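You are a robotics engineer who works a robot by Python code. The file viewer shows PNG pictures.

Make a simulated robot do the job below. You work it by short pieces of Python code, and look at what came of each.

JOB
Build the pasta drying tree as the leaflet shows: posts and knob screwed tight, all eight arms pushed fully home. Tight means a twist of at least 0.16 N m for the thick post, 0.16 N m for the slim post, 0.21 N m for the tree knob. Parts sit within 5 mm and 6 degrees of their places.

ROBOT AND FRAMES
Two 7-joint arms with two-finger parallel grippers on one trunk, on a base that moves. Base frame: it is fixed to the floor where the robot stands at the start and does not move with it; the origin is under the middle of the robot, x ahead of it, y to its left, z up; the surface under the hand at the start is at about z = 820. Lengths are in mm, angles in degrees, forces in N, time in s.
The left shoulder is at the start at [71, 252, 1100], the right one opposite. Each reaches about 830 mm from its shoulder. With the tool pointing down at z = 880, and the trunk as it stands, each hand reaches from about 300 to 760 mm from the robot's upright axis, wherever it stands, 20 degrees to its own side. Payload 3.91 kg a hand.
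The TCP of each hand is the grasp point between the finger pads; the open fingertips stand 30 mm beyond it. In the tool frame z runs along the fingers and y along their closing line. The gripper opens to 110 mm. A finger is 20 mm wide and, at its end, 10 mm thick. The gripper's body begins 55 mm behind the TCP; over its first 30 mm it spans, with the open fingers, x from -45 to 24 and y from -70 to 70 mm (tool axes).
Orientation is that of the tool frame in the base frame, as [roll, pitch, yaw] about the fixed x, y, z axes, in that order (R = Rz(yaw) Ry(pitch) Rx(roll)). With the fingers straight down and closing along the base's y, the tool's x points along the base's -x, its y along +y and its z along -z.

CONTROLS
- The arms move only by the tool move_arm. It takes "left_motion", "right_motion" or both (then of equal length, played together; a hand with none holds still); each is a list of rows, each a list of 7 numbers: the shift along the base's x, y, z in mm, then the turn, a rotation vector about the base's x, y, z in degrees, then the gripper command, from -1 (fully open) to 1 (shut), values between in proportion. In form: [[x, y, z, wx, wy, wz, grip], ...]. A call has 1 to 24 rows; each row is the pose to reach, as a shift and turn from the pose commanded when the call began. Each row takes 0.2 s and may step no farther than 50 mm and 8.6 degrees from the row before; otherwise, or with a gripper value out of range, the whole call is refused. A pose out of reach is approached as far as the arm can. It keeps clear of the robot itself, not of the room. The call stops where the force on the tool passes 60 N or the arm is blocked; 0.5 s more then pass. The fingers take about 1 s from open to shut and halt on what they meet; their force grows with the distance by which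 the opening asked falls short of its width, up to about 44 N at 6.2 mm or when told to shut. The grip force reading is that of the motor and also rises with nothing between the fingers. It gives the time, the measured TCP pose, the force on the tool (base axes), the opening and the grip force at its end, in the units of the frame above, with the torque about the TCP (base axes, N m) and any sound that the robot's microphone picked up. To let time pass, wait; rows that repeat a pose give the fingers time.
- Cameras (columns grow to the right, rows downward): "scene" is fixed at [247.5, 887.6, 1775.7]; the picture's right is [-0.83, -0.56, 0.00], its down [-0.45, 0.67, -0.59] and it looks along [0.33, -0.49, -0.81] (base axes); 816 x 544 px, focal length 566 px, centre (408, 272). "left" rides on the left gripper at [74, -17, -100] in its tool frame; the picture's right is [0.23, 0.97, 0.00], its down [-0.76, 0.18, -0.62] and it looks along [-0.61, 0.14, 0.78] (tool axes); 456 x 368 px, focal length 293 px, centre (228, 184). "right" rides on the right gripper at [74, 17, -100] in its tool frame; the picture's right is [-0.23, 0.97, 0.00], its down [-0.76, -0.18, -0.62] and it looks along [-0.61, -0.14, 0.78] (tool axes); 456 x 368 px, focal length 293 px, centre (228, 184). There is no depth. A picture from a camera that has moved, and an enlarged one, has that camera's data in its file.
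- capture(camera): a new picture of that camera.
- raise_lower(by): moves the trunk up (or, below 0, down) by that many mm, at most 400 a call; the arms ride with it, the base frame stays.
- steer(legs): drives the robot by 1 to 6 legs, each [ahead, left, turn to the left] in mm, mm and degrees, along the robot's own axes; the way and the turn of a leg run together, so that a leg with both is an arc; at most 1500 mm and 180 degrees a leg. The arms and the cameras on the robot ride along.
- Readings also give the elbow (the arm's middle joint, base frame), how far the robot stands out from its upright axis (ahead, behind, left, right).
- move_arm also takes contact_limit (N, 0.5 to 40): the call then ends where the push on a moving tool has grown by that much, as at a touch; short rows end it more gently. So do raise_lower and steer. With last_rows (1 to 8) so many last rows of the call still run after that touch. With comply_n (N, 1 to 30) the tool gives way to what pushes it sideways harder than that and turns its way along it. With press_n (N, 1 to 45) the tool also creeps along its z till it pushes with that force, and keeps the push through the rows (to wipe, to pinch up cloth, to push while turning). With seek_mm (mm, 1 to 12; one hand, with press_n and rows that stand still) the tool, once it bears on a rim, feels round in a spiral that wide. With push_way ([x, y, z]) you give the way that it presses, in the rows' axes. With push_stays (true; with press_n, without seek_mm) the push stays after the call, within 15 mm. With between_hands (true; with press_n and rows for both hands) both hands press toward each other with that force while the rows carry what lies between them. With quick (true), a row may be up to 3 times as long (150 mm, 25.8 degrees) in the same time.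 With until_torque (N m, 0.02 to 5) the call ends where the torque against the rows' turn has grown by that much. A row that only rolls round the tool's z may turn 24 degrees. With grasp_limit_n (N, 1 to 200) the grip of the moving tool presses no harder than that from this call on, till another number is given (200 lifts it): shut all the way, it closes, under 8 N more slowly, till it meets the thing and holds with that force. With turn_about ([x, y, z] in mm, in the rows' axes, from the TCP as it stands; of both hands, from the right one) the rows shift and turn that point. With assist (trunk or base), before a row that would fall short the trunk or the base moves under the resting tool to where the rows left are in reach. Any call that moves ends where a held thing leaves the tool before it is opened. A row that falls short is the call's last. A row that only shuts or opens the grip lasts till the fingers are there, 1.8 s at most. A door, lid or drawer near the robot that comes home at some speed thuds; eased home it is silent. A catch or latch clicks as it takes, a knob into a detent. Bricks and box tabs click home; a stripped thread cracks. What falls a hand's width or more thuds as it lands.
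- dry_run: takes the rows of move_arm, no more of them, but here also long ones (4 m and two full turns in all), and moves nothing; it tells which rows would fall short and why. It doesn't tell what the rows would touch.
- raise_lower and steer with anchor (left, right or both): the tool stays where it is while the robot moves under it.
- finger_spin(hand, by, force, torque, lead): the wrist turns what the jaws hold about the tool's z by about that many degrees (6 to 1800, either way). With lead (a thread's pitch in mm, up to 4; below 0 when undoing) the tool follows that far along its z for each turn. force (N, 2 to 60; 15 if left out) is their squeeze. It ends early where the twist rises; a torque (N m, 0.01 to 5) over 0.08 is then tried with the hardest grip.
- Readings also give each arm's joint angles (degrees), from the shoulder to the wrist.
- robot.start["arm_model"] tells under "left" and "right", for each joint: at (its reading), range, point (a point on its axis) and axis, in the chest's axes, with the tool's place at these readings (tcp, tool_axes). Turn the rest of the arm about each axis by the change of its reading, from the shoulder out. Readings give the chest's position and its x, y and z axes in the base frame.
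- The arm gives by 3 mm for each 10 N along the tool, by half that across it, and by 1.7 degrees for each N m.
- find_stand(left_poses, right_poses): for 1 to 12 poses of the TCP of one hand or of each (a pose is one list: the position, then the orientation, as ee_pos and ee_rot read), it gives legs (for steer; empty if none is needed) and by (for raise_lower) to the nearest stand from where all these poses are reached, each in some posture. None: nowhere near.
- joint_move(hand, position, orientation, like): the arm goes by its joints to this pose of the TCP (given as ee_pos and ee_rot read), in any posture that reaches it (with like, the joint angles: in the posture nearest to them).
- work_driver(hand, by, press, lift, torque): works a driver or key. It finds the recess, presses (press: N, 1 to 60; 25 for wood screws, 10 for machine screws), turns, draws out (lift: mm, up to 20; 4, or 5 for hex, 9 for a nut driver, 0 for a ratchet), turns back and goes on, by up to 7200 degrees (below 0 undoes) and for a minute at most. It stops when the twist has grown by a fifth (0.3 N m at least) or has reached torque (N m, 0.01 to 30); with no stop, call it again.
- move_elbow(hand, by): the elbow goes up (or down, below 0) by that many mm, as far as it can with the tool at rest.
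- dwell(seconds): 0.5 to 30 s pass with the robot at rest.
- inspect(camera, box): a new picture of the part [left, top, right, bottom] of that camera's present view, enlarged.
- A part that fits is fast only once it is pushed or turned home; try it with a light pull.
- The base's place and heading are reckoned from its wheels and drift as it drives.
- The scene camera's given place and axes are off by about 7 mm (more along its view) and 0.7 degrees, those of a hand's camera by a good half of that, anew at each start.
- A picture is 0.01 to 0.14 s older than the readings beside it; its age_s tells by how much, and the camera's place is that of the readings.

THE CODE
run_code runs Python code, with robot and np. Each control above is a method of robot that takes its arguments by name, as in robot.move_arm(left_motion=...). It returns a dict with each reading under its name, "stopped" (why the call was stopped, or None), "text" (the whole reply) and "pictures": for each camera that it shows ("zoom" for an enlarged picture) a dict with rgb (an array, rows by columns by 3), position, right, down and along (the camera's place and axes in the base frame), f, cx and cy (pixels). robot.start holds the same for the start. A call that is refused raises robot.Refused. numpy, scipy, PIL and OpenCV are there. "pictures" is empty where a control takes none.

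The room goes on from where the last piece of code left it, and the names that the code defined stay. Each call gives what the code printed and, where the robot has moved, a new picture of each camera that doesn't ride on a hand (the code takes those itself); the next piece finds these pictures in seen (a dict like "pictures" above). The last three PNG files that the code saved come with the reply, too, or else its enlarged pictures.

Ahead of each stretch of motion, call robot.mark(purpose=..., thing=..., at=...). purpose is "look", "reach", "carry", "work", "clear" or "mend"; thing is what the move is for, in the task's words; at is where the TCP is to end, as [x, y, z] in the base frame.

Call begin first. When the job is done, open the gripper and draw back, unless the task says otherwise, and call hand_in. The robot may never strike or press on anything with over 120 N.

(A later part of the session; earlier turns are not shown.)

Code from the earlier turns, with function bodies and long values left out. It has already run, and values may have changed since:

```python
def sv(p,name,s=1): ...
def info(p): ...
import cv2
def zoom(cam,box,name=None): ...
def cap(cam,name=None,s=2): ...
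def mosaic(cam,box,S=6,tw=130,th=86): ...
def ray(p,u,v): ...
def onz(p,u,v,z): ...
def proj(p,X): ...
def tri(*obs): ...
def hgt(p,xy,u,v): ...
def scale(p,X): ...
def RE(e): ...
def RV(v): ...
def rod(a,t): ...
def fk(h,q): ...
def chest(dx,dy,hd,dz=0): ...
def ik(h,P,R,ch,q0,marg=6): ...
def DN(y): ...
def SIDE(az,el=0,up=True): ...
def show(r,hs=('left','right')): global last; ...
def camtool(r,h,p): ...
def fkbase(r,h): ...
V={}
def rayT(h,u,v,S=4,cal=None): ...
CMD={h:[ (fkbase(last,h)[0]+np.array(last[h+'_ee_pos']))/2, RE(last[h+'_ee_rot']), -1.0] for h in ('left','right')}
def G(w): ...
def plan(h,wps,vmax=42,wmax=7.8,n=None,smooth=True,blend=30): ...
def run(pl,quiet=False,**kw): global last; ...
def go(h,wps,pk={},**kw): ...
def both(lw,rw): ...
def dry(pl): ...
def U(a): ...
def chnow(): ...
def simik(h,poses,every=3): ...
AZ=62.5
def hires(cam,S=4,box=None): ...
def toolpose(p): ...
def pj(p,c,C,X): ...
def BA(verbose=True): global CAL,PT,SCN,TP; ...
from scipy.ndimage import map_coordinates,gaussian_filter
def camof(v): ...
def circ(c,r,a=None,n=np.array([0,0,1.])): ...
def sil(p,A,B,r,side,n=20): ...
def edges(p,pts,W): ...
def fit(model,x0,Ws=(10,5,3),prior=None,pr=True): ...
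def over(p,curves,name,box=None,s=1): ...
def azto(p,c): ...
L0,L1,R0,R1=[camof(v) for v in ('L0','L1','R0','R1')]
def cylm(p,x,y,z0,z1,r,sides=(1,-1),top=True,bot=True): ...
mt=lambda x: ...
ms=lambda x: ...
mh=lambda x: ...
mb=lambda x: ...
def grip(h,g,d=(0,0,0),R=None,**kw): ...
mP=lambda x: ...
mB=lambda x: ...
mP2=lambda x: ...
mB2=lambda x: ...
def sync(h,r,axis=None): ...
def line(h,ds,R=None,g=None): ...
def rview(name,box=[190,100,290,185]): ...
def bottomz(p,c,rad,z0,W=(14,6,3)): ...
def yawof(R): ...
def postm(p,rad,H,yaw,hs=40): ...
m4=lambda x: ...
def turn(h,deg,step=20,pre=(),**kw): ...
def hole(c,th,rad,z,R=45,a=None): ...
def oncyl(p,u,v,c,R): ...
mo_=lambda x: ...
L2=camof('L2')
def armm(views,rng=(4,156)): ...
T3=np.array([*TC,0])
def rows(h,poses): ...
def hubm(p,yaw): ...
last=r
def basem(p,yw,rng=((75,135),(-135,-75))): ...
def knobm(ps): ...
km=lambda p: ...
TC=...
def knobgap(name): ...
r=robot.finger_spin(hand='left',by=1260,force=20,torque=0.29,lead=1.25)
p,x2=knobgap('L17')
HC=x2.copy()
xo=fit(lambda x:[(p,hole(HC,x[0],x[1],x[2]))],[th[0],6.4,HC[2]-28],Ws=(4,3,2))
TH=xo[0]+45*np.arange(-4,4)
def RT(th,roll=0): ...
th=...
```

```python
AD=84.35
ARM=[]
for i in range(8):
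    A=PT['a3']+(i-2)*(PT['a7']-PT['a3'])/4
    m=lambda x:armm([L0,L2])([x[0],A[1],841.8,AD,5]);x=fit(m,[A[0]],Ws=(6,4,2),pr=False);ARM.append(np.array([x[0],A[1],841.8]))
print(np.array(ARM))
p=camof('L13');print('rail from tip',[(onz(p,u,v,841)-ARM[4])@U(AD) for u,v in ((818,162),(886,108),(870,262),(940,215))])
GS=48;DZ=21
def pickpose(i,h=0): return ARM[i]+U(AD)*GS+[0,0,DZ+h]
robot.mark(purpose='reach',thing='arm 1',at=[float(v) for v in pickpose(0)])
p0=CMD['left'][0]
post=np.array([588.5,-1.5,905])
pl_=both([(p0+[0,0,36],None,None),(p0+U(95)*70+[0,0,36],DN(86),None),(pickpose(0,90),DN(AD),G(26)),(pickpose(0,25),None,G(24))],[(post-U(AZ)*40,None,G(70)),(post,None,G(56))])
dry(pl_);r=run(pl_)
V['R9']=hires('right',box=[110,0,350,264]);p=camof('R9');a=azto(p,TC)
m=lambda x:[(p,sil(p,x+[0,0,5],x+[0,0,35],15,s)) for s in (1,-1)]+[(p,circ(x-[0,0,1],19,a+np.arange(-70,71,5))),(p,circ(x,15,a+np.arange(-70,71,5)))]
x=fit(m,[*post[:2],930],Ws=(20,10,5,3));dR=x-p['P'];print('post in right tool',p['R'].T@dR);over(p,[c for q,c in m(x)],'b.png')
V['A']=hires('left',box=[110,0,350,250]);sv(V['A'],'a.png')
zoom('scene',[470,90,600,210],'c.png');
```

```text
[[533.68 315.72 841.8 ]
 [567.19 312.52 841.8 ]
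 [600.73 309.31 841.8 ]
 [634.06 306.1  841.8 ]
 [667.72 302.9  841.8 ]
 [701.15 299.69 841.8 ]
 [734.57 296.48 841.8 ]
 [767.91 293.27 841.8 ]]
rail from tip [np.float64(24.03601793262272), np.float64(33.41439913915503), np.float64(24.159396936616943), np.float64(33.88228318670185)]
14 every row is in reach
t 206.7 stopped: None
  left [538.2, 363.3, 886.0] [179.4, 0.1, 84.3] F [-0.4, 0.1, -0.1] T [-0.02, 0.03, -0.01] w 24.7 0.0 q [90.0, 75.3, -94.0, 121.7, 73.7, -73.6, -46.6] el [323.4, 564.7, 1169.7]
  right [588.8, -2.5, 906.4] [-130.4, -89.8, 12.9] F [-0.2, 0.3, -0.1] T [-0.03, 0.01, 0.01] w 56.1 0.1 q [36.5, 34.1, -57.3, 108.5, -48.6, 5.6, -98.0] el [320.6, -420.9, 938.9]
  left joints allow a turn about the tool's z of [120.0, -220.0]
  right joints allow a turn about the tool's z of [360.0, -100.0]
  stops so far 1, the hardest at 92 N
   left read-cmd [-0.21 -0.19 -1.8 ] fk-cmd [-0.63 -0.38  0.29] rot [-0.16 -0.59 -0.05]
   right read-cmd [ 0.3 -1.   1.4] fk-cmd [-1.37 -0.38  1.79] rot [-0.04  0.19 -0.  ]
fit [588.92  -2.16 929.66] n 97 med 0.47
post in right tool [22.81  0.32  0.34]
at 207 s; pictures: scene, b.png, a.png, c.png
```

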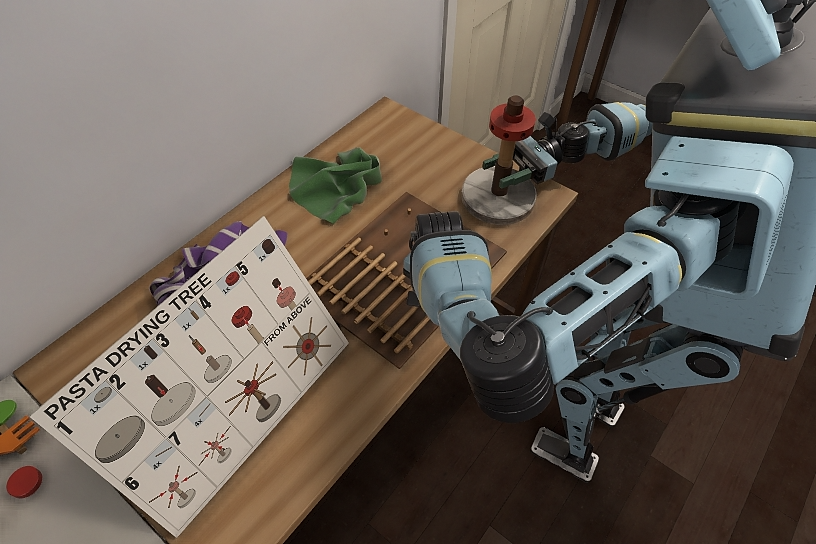

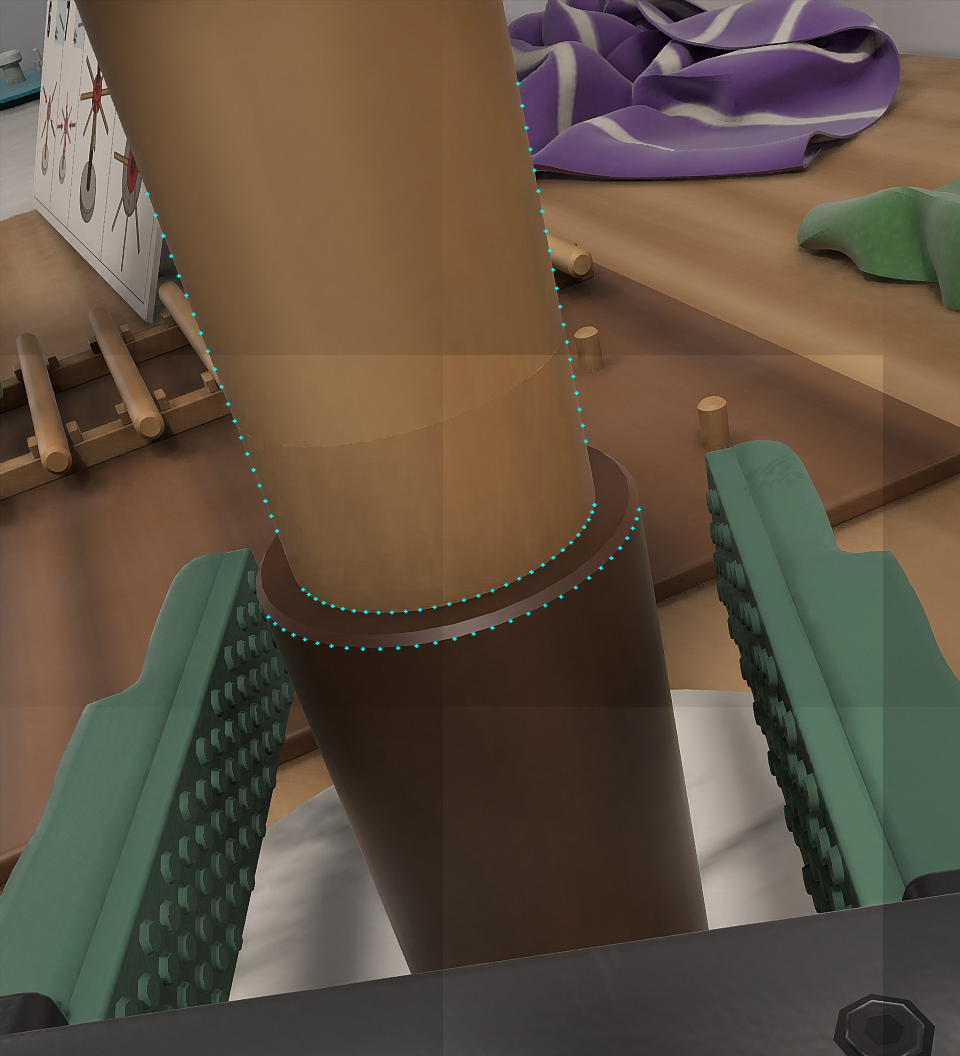

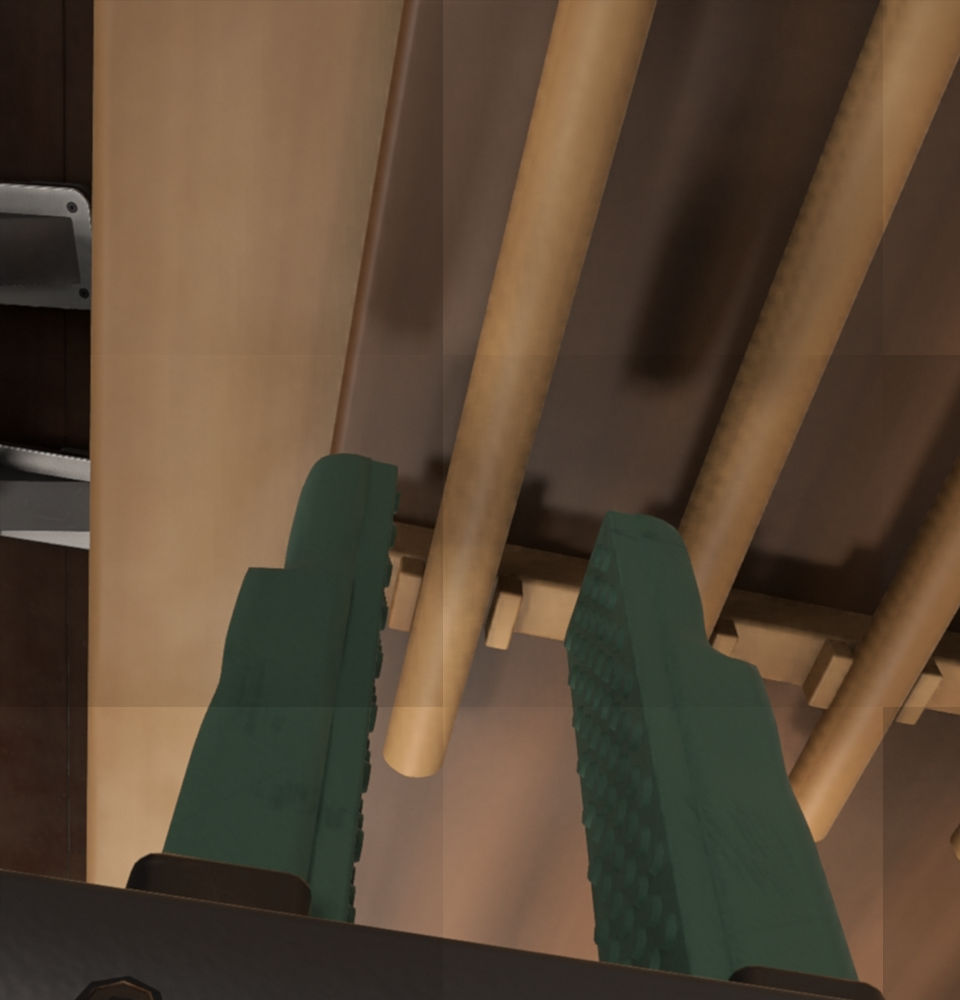

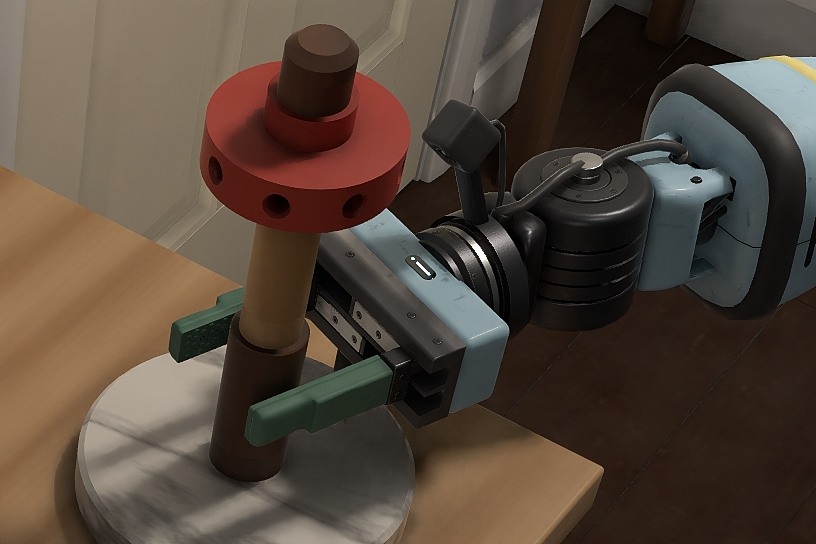

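```python
def rodrack(p,i):
    def m(x):
        A=np.array(x[:3]);d=U(x[3])
        return [(p,sil(p,A+d*a,A+d*b,5,s,n)) for s in (1,-1) for a,b,n in ((3,20,8),(38,100,25))]+[(p,circ(A+d*1.2,5,np.r_[35:146:10],n=d))]
    x=fit(m,[*ARM[i],AD],Ws=(12,6,3),prior=np.array([9,9,.25,1]));return x,[c for q,c in m(x)]
p=camof('A');x,cs=rodrack(p,0);over(p,cs,'a.png',[300,300,700,850],2)
d=x[:3]+U(x[3])*GS+[0,0,DZ]-p['P'];print(d)
CMD['left'][1]=RV([0,-.5,0])@CMD['left'][1]
assert np.linalg.norm(d[:2])<3 and -28<d[2]<-20
r=run({'left':line('left',[[d[0],d[1],d[2]*k] for k in (.3,.75,1)],R=DN(x[3])),'right':line('right',[U(AZ-90)*.3]*3,g=1)})
r=grip('left',1);show(r,('right',))
V['B']=hires('left',box=[110,0,350,250]);sv(V['B'],'b.png')
```

```text
fit [533.39 315.46 842.8   84.37] n 82 med 0.17
[ -0.49  -0.27 -23.04]
t 207.8 stopped: None
  left [539.3, 363.3, 863.4] [179.6, -0.3, 84.4] F [-0.4, -0.4, 0.5] T [-0.01, 0.02, 0.04] w 24.7 0.0 q [87.4, 73.7, -95.1, 119.7, 71.1, -71.3, -46.0] el [329.5, 561.6, 1160.7]
  right [589.1, -2.8, 906.5] [-133.6, -89.8, 15.8] F [0.8, -1.2, 0.4] T [0.04, 0.1, -0.22] w 36.5 44.3 q [36.6, 34.1, -57.3, 108.6, -48.6, 5.4, -98.0] el [320.6, -420.9, 938.9]
  left joints allow a turn about the tool's z of [120.0, -220.0]
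  right joints allow a turn about the tool's z of [360.0, -100.0]
  stops so far 1, the hardest at 92 N
   left read-cmd [ 1.38  0.08 -1.36] fk-cmd [-0.1  -0.5  -0.46] rot [ 0.26 -0.43  0.03]
   right read-cmd [ 0.33 -1.16  1.5 ] fk-cmd [-0.64 -0.6   2.98] rot [-0.05  0.19 -0.3 ]
t 208.3 stopped: None
  left [539.5, 363.4, 863.2] [-179.9, 0.0, 84.4] F [-0.1, 0.7, 0.6] T [0.02, -0.03, -0.02] w 8.3 43.9 q [87.5, 73.6, -95.0, 119.3, 71.8, -71.4, -46.5] el [330.3, 562.8, 1162.2]
  left_mean force [0.01, -0.08, -0.38]
  right_mean force [1.47, -1.82, 0.31]
  left joints allow a turn about the tool's z of [120.0, -220.0]
  stops so far 1, the hardest at 92 N
   left read-cmd [ 1.58  0.18 -1.56] fk-cmd [ 0.61 -0.3  -0.03] rot [0.01 0.1  0.03]
t 208.3 stopped: None
  right [589.1, -2.8, 906.5] [-135.1, -89.8, 17.5] F [2.0, -2.1, -0.1] T [0.03, 0.04, -0.23] w 36.5 43.9 q [36.6, 34.1, -57.3, 108.6, -48.6, 5.3, -98.0] el [320.6, -420.9, 938.9]
  left_mean force [0.01, -0.08, -0.38]
  right_mean force [1.47, -1.82, 0.31]
  left joints allow a turn about the tool's z of [120.0, -220.0]
  stops so far 1, the hardest at 92 N
at 208 s; pictures: scene, a.png, b.png
```

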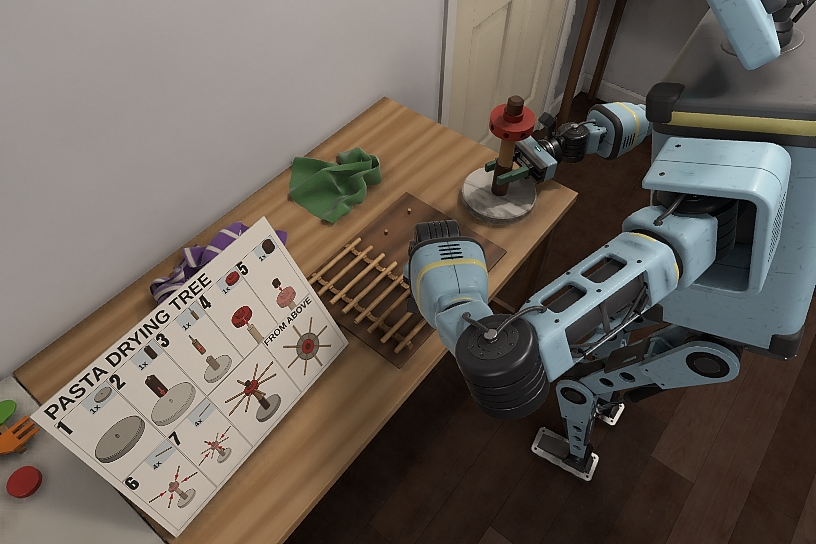

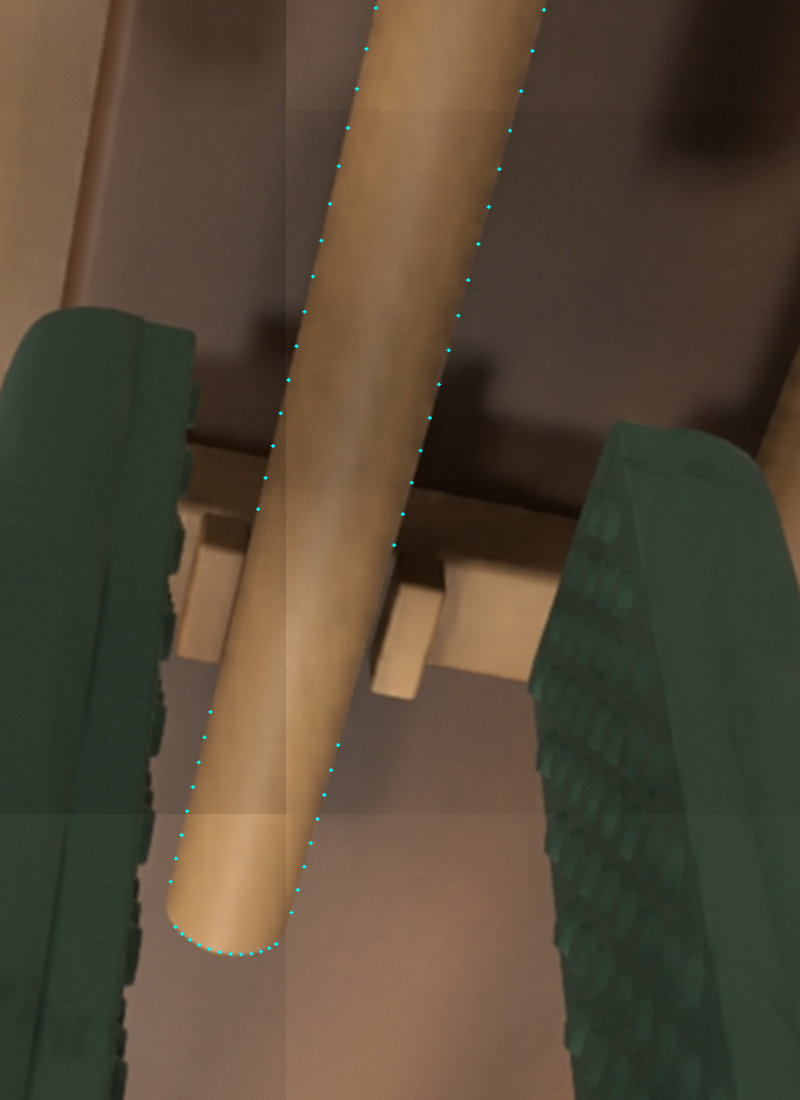

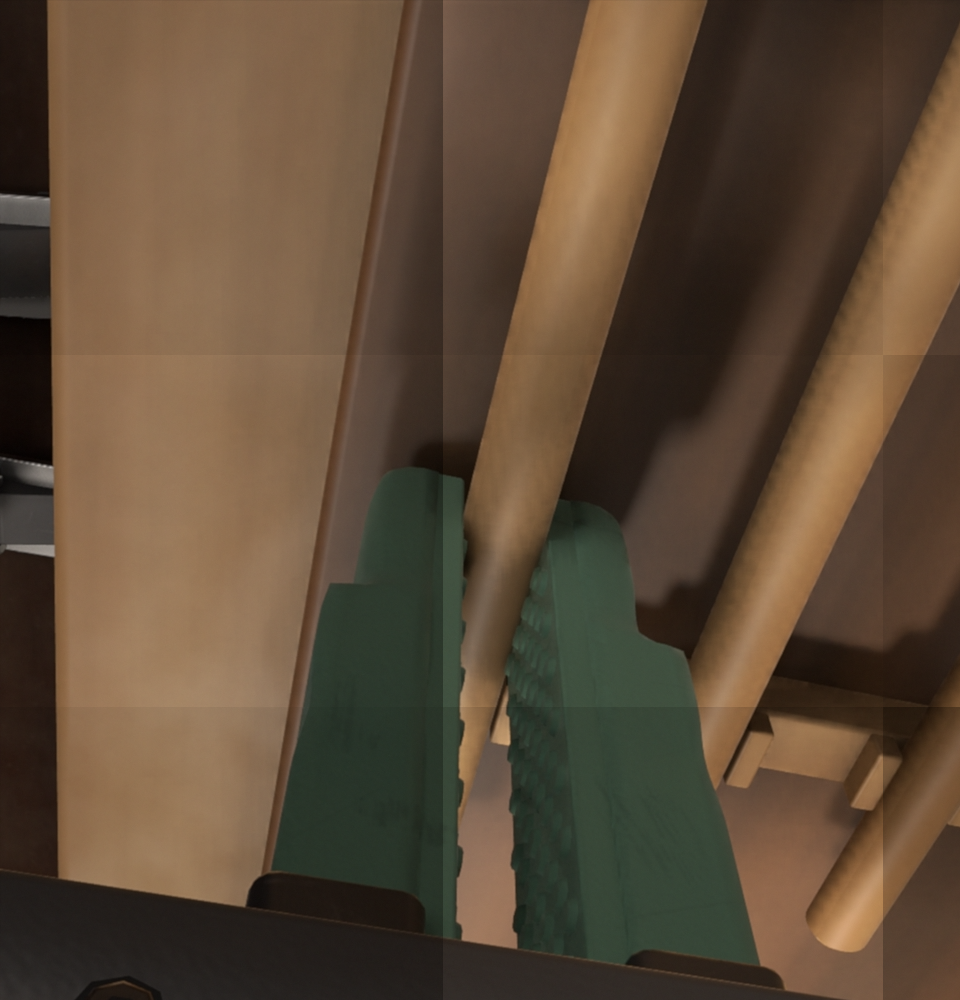

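```python
HUB=np.array([589.0,-2.6,1036.0]);TH0=101.98
def hoverpose(th,gap=5,R=None):
    R=DN(th) if R is None else R
    return HUB+U(th)*(45+gap+GS)-R[:,2]*DZ
th=TH0
robot.mark(purpose='carry',thing='arm 1',at=[float(v) for v in hoverpose(th)])
p0=CMD['left'][0]
pl_=both([(p0+[0,0,60],None,None),(hoverpose(th,45)+[0,0,4],DN(th),None),(hoverpose(th),None,None)],[(CMD['right'][0]+[.2,-.25,0],RV([0,0,-.45])@CMD['right'][1],None)])
dry(pl_);r=run(pl_)
V['C']=hires('left');sv(V['C'],'a.png');zoom('scene',[450,80,580,200],'b.png');
```

```text
10 every row is in reach
t 210.8 stopped: None
  left [569.0, 92.6, 1057.7] [179.9, 0.0, 102.0] F [0.9, -0.3, 0.1] T [-0.01, 0.02, 0.0] w 8.3 44.3 q [108.6, 30.6, -83.3, 116.0, 93.1, -96.0, 7.5] el [517.3, 397.5, 1210.6]
  right [589.1, -2.8, 906.5] [-120.7, -89.8, 3.0] F [-0.9, -1.6, 4.3] T [-0.14, 0.11, 0.17] w 36.5 43.9 q [36.2, 34.0, -57.0, 108.4, -48.7, 5.6, -98.0] el [319.2, -420.4, 935.0]
  left joints allow a turn about the tool's z of [180.0, -160.0]
  right joints allow a turn about the tool's z of [360.0, -100.0]
  stops so far 1, the hardest at 92 N
   left read-cmd [ 0.34 -0.67  0.7 ] fk-cmd [ 0.31 -0.98  0.05] rot [ 0.02 -0.1   0.02]
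   right read-cmd [ 0.13 -0.91  1.5 ] fk-cmd [-0.99 -0.76  1.78] rot [-0.01  0.2   0.25]
at 211 s; pictures: scene, a.png, b.png
```

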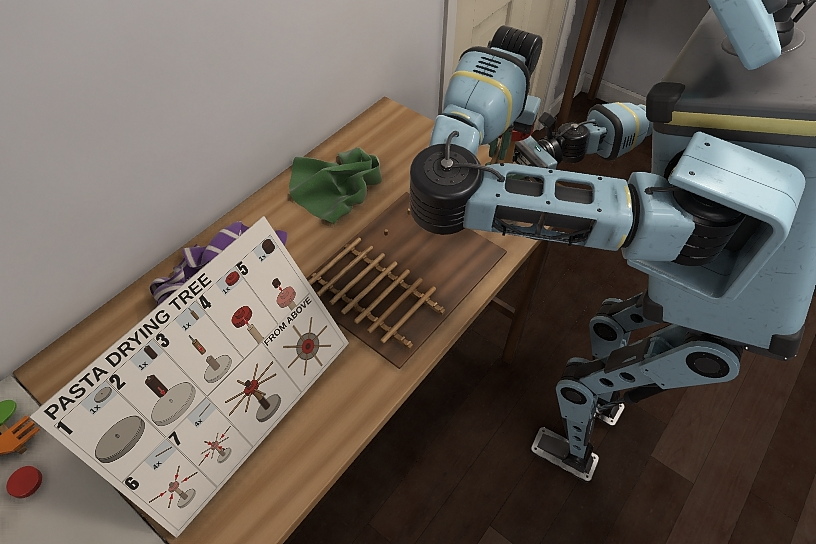

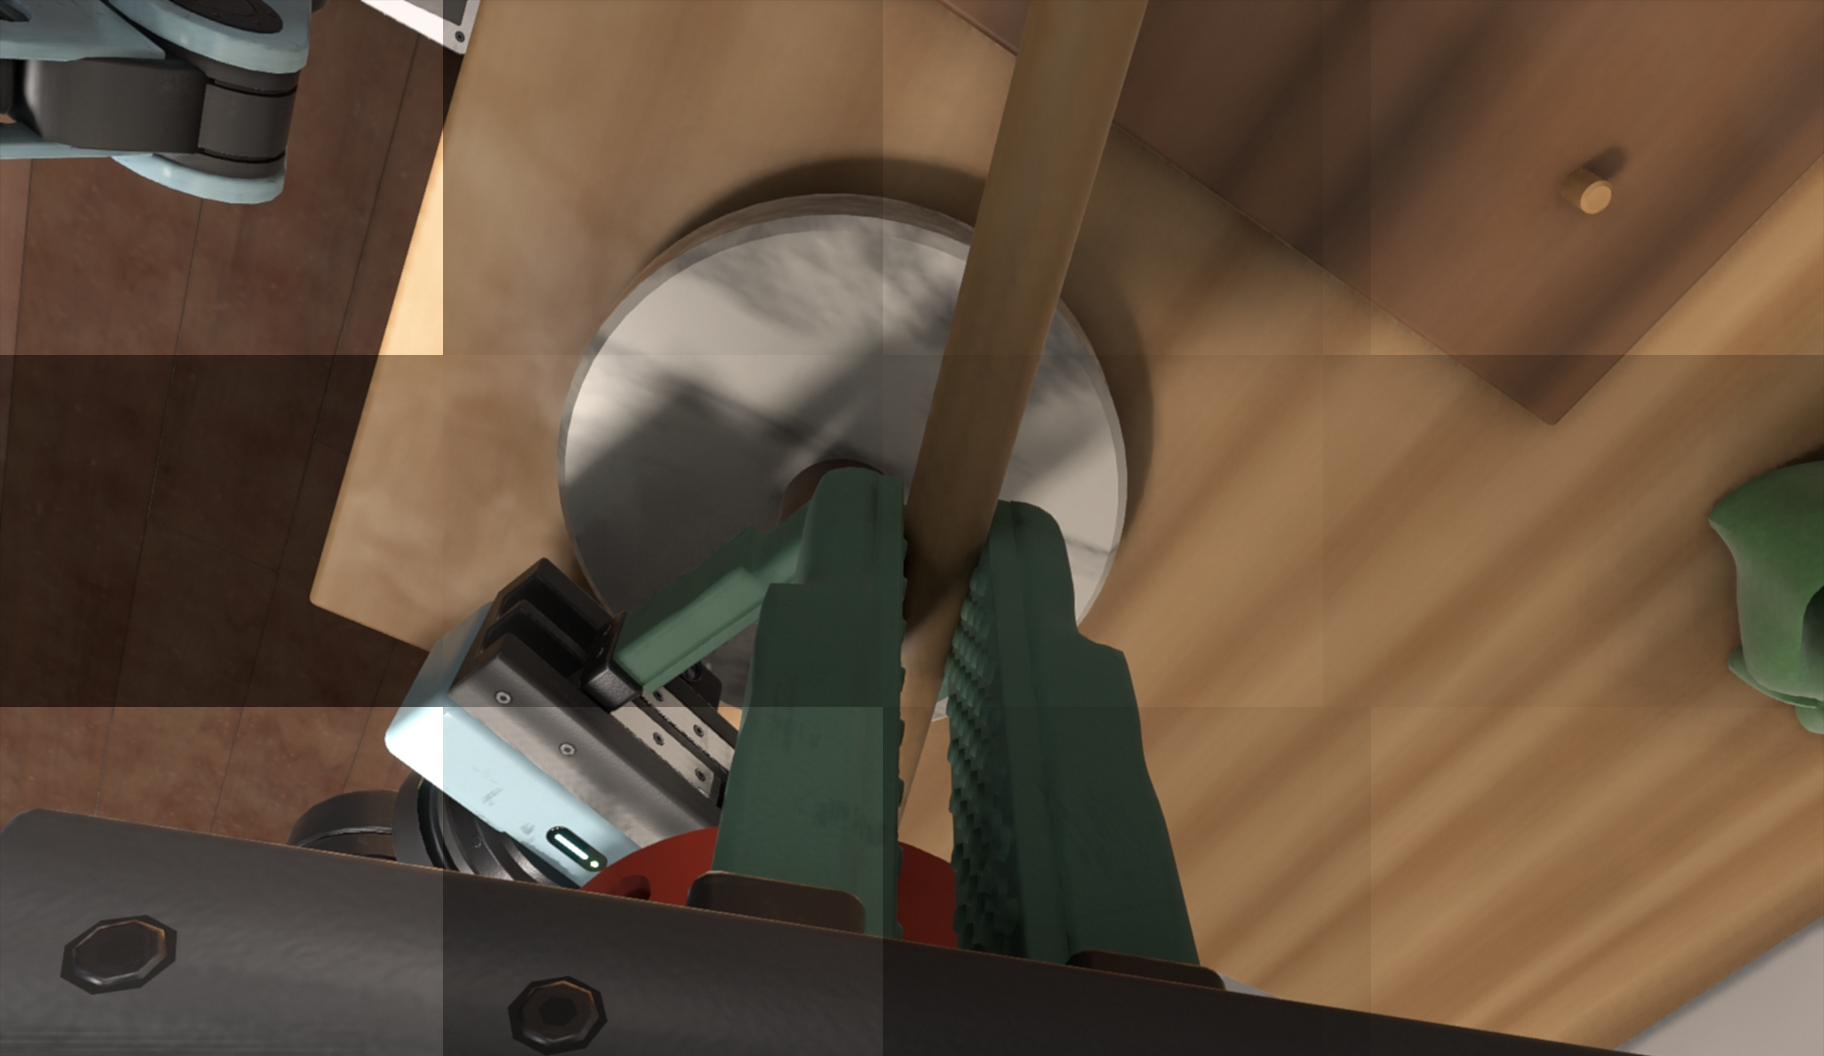

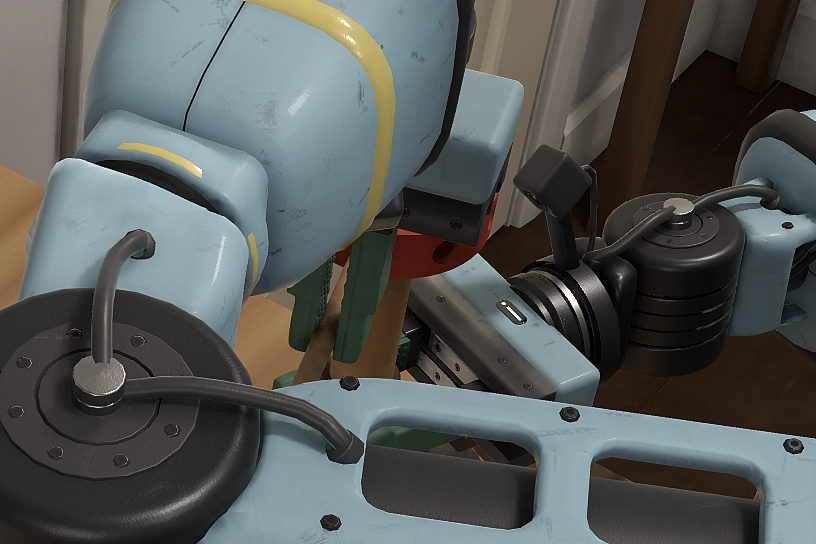

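```python
MK=np.zeros((1056,1824),np.uint8)
cv2.fillPoly(MK,[np.int32([(0,809),(40,809),(1824,1080),(1824,1056),(0,1056)])],1)
cv2.fillPoly(MK,[np.int32([(825,468),(860,465),(904,478),(907,600),(901,940),(685,910),(695,875),(714,870),(767,584),(800,582)])],1)
cv2.fillPoly(MK,[np.int32([(997,499),(1045,505),(1068,545),(1078,630),(1126,650),(1200,965),(1226,985),(952,950),(946,660)])],1)
MKR=MK.copy();cv2.fillPoly(MKR,[np.int32([(1026,0),(1149,0),(997,500),(946,670),(901,830),(904,510)])],1)
MK=cv2.dilate(MK,np.ones((13,13),np.uint8));MKR=cv2.dilate(MKR,np.ones((17,17),np.uint8))
_edges=edges
def edges(p,pts,W):
    e,n,ok=_edges(p,pts,W)
    if 'mask' in p:
        uv=np.clip(proj(p,pts).astype(int),0,[1823,1055]);ok=ok&(p['mask'][uv[:,1],uv[:,0]]==0)
    return e,n,ok
def measure(name,th,gs=GS,img='a.png'):
    p=camof(name);p['sm']=gaussian_filter(p['rgb'].astype(np.float32),(1,1,0));pr=dict(p);p['mask']=MKR;pr['mask']=MK
    def rodpts(x):
        c=p['P']+p['R']@np.array([0,x[0],x[1]]);d=p['R']@np.array([1,np.radians(x[2]),np.radians(x[3])]);return c,d/np.linalg.norm(d)
    def mr(x):
        c,d=rodpts(x);return [(pr,sil(pr,c-d*38,c+d*62,5,s,70)) for s in (1,-1)]
    xr=fit(mr,[0,DZ,0,0],Ws=(10,5,2),prior=np.array([.05,2,.05,1]),pr=False)
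    mb=lambda x:[(p,circ(x,82,np.r_[0:360:2])),(p,circ(x-[0,0,3],85,th+np.r_[-130:130:2])),(p,circ(x,19,th+np.r_[-80:80:5]))]
    xb=fit(mb,[HUB[0],HUB[1],843.6],Ws=(5,3,2))
    mh=lambda x:[(p,circ(x[:3]-[0,0,12],44.95,th+np.r_[-70:70:1.])),(p,hole(x,x[3]+45,6.35,x[2]))]
    xh=fit(mh,[xb[0],xb[1],xb[2]+192.3,th],Ws=(10,5,3),prior=np.array([1,1,.15,1]))
    c,d=rodpts(xr);tip=c-d*gs;B=np.array([U(th),U(th+90),[0,0,1]])
    eb=B@(tip-(xb+[0,0,192.3]))-[45,0,0];eh=B@(tip-xh[:3])-[45,0,0];ek=B@(tip-HUB)-[45,0,0]
    print('rod in tool y,z,yaw,pitch',xr,' rod dir err (lat,up deg)',np.degrees((B@d)[1:]))
    print('tip-hole (radial,lateral,up): by base',eb,'by hub',eh,'by pose',ek)
    over(p,[c for q,c in mr(xr)+mb(xb)+mh(xh)],img,[500,100,1200,980],1.3)
    return dict(xr=xr,xb=xb,xh=xh,eb=eb,eh=eh,ek=ek,dir=np.degrees((B@d)[1:]),B=B)
M=measure('C',th)
```

```text
fit [588.41  -2.21 844.04] n 221 med 0.25
fit [ 588.63   -3.36 1036.33  102.05] n 52 med 0.2
rod in tool y,z,yaw,pitch [ 0.   20.89 -0.23 -0.98]  rod dir err (lat,up deg) [0.19 0.95]
tip-hole (radial,lateral,up): by base [ 3.4  -1.47 -0.58] by hub [ 4.58 -1.5  -0.57] by pose [ 3.91 -0.97 -0.24]
at 211 s; pictures: a.png
```

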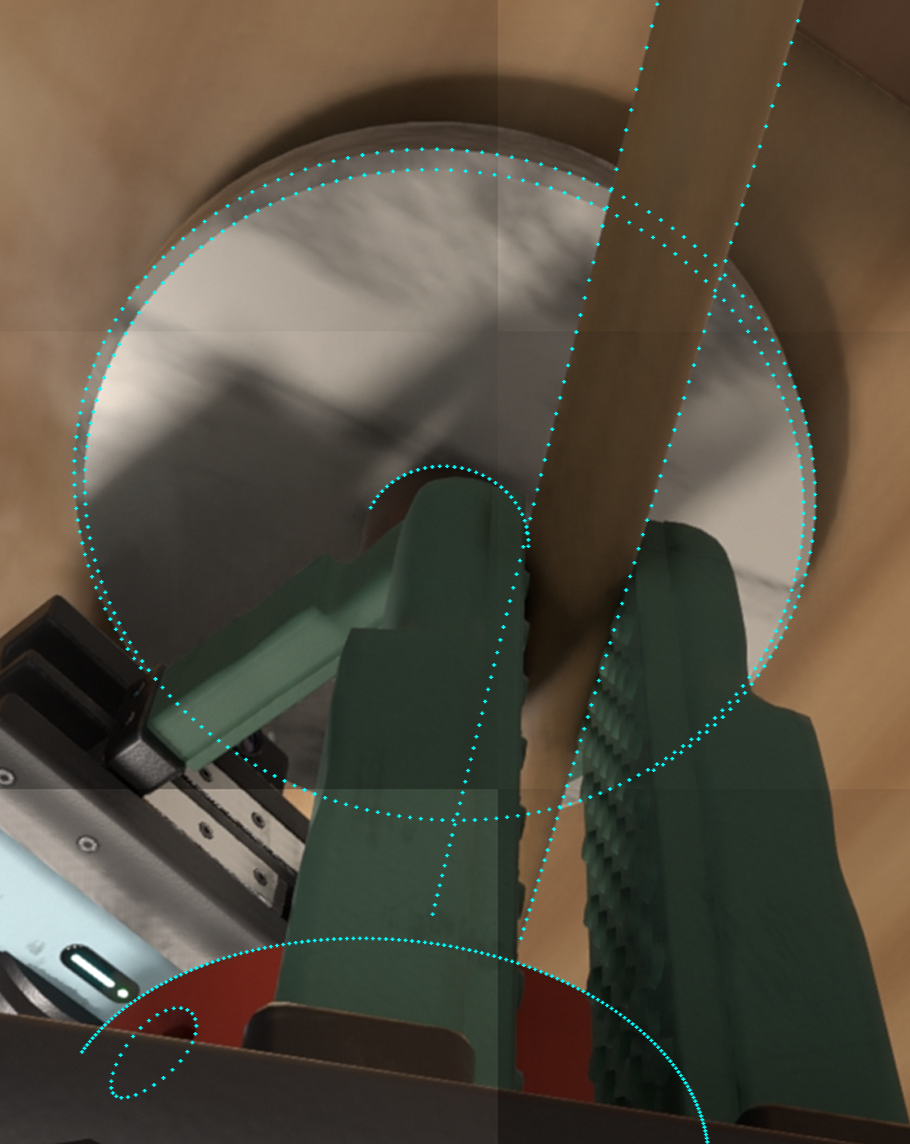

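```python
robot.mark(purpose='work',thing='arm 1',at=[float(v) for v in hoverpose(th,-24)])
cor=U(th+90)*1.3+[0,0,0]
r=run({'left':line('left',[cor-U(th)*s for s in (1,4,8,12,16,20,24,28,31)])},contact_limit=8)
sync('left',r,U(th));show(r,('right',))
print('depth',45+GS-(CMD['left'][0]-HUB)@U(th))
V['D']=hires('left');M2=measure('D',th)
```

```text
t 212.9 stopped: None
  left [575.3, 63.7, 1056.3] [179.9, -0.1, 101.9] F [-0.4, 2.9, -0.6] T [0.03, 0.01, -0.01] w 8.3 44.2 q [108.6, 25.3, -83.4, 112.1, 92.6, -96.2, 8.9] el [526.9, 365.3, 1212.5]
  left joints allow a turn about the tool's z of [180.0, -160.0]
  stops so far 1, the hardest at 92 N
   left read-cmd [ 1.48  1.03 -0.7 ] fk-cmd [-0.23  0.39  0.31] rot [ 0.12 -0.08 -0.08]
t 212.9 stopped: None
  right [589.2, -2.9, 906.5] [-96.1, -89.8, -21.6] F [0.1, -4.0, 3.4] T [-0.24, 0.22, 0.19] w 36.5 43.9 q [36.0, 33.9, -56.8, 108.4, -48.7, 5.8, -98.1] el [319.4, -417.8, 935.1]
  left joints allow a turn about the tool's z of [180.0, -160.0]
  stops so far 1, the hardest at 92 N
depth 25.434157655817017
fit [589.22  -1.84 843.37] n 249 med 0.23
fit [ 589.5    -3.44 1035.69  102.22] n 74 med 0.28
rod in tool y,z,yaw,pitch [-0.   20.87 -0.    0.8 ]  rod dir err (lat,up deg) [-0.07 -0.73]
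tip-hole (radial,lateral,up): by base [-26.07   0.56   0.76] by hub [-24.44   0.5    0.73] by pose [-25.37   0.19   0.43]
at 213 s; pictures: scene, a.png
```

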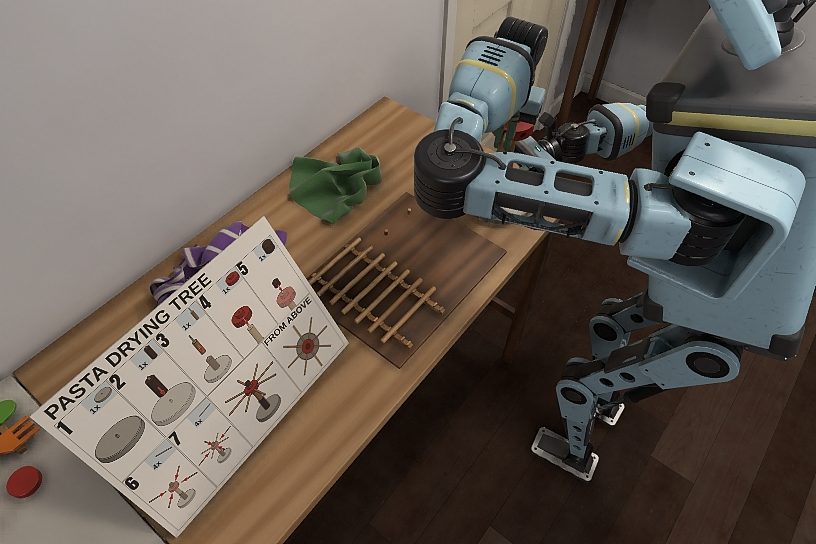

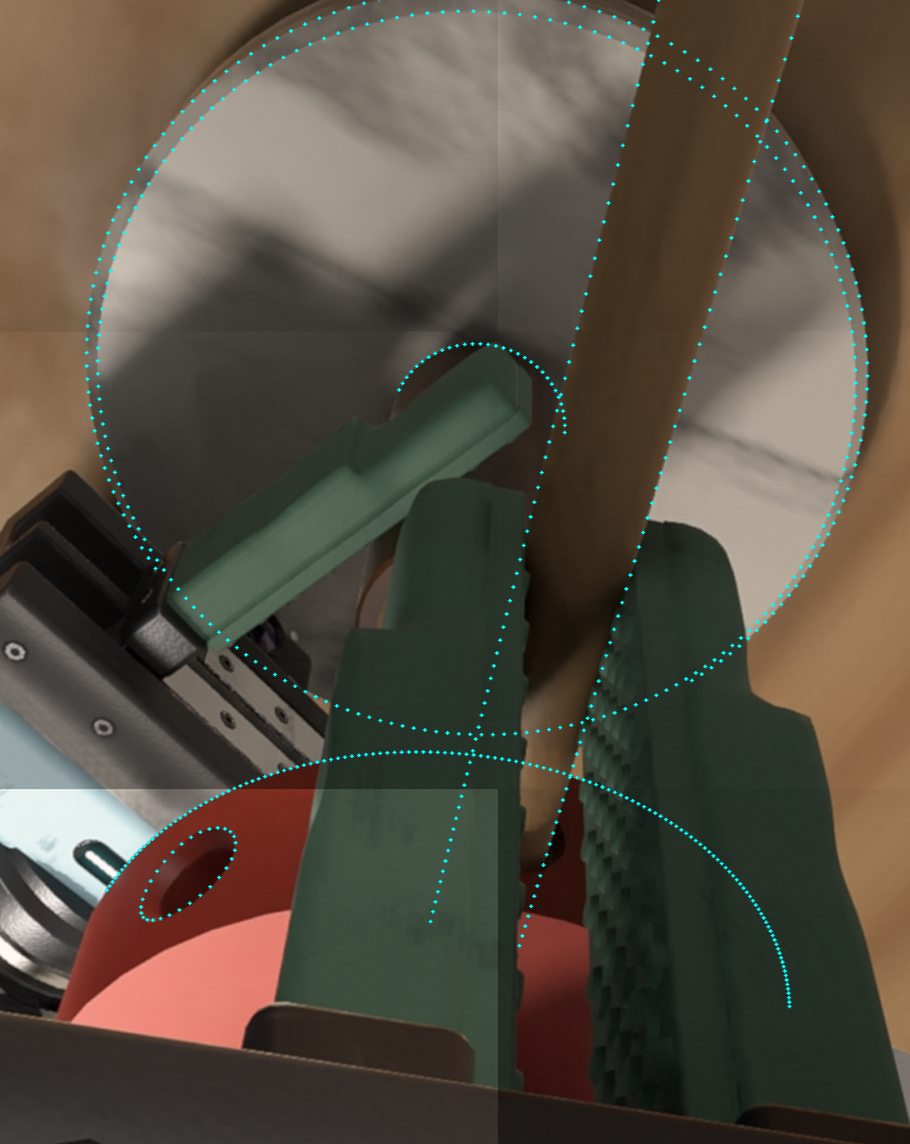

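```python
def press(th,F,n=5):
    r=robot.move_arm(left_motion=[[0,0,0,0,0,0,1]]*n,press_n=F,push_way=[float(v) for v in -U(th)]);show(r);sync('left',r,U(th))
    print('depth by pose',45+GS-(CMD['left'][0]+CMD['left'][1][:,2]*DZ-HUB)@U(th));return r
r=press(th,12)
V['E']=hires('left');M3=measure('E',th)
```

```text
t 214.0 stopped: None
  left [575.3, 62.0, 1057.2] [179.8, -0.5, 101.9] F [-1.3, 11.4, 2.0] T [0.16, 0.0, 0.02] w 8.3 44.0 q [108.7, 24.8, -83.5, 111.6, 92.7, -96.5, 9.1] el [528.4, 366.2, 1216.9]
  right [589.3, -3.0, 904.8] [-67.6, -89.8, -50.2] F [0.0, -5.5, 3.4] T [0.13, 0.02, 0.16] w 36.5 44.2 q [35.6, 33.8, -56.3, 108.3, -48.7, 6.1, -98.3] el [318.6, -418.2, 933.0]
  left_mean force [-1.15, 8.53, 1.37]
  right_mean force [0.36, -3.83, 2.95]
  left joints allow a turn about the tool's z of [180.0, -160.0]
  stops so far 1, the hardest at 92 N
depth by pose 26.636694106858116
fit [589.79  -2.65 843.52] n 249 med 0.26
fit [ 590.19   -4.68 1035.85  102.02] n 75 med 0.3
rod in tool y,z,yaw,pitch [ 0.  20.8 -0.   0.8]  rod dir err (lat,up deg) [ 0.05 -0.4 ]
tip-hole (radial,lateral,up): by base [-26.54   0.42   0.71] by hub [-24.48   0.4    0.68] by pose [-26.76  -0.34   0.53]
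at 214 s; pictures: scene, a.png
```

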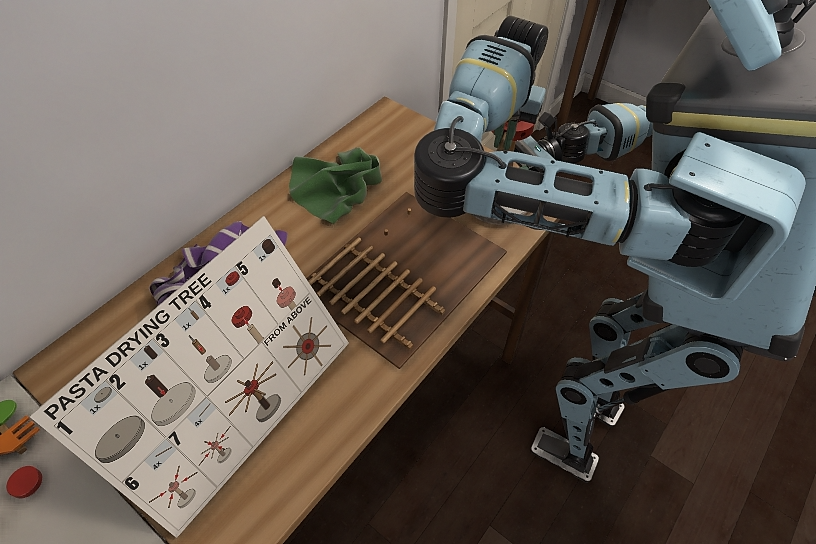

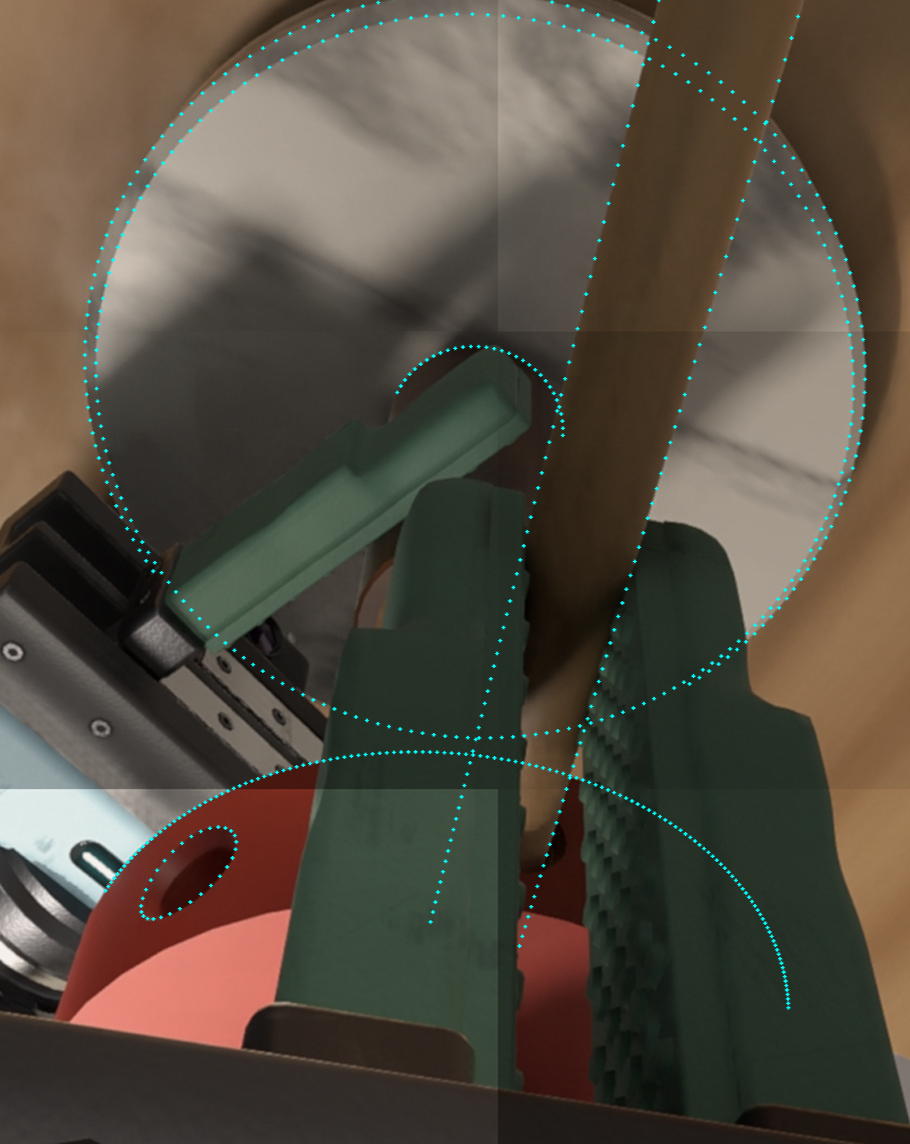

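```python
zl=zoom('scene',[272,310,344,380]);sv(zl,'a.png',2)
for i in (6,7):
    m=lambda x:[(L2,circ(ARM[i]+U(AD)*(x[0]+1.2),5,np.r_[35:146:10],n=U(AD))),(L2,circ(ARM[i]+U(AD)*(x[1]-1.2),5,np.r_[35:146:10],n=U(AD)))]
    x=fit(m,[0,160],Ws=(8,4,2));print(x[1]-x[0])
for i in (2,3,4,5,6,7):
    m=lambda x:[(L0,circ(ARM[i]+U(AD)*(x[0]),3.8,np.r_[55:126:10],n=U(AD))),(L0,circ(ARM[i]+U(AD)*(x[1]),3.8,np.r_[55:126:10],n=U(AD)))]
    x=fit(m,[0,160],Ws=(8,4,2),pr=False);print(x,x[1]-x[0])
over(L0,[],'b.png',[1150,370,1460,650],4)
```

```text
fit [ -1.11 159.77] n 24 med 0.25
160.88583505087254
fit [ -0.14 159.72] n 24 med 0.16
159.85449074293186
[ -0.54 159.67] 160.20271613393174
[ -0.54 159.67] 160.21043759984067
[ -0.62 159.5 ] 160.11599586911254
[ -0.62 158.66] 159.27557237412802
[ -0.59 158.47] 159.05287834858026
[ -0.59 158.56] 159.14865952320017
at 214 s; pictures: a.png, b.png
```

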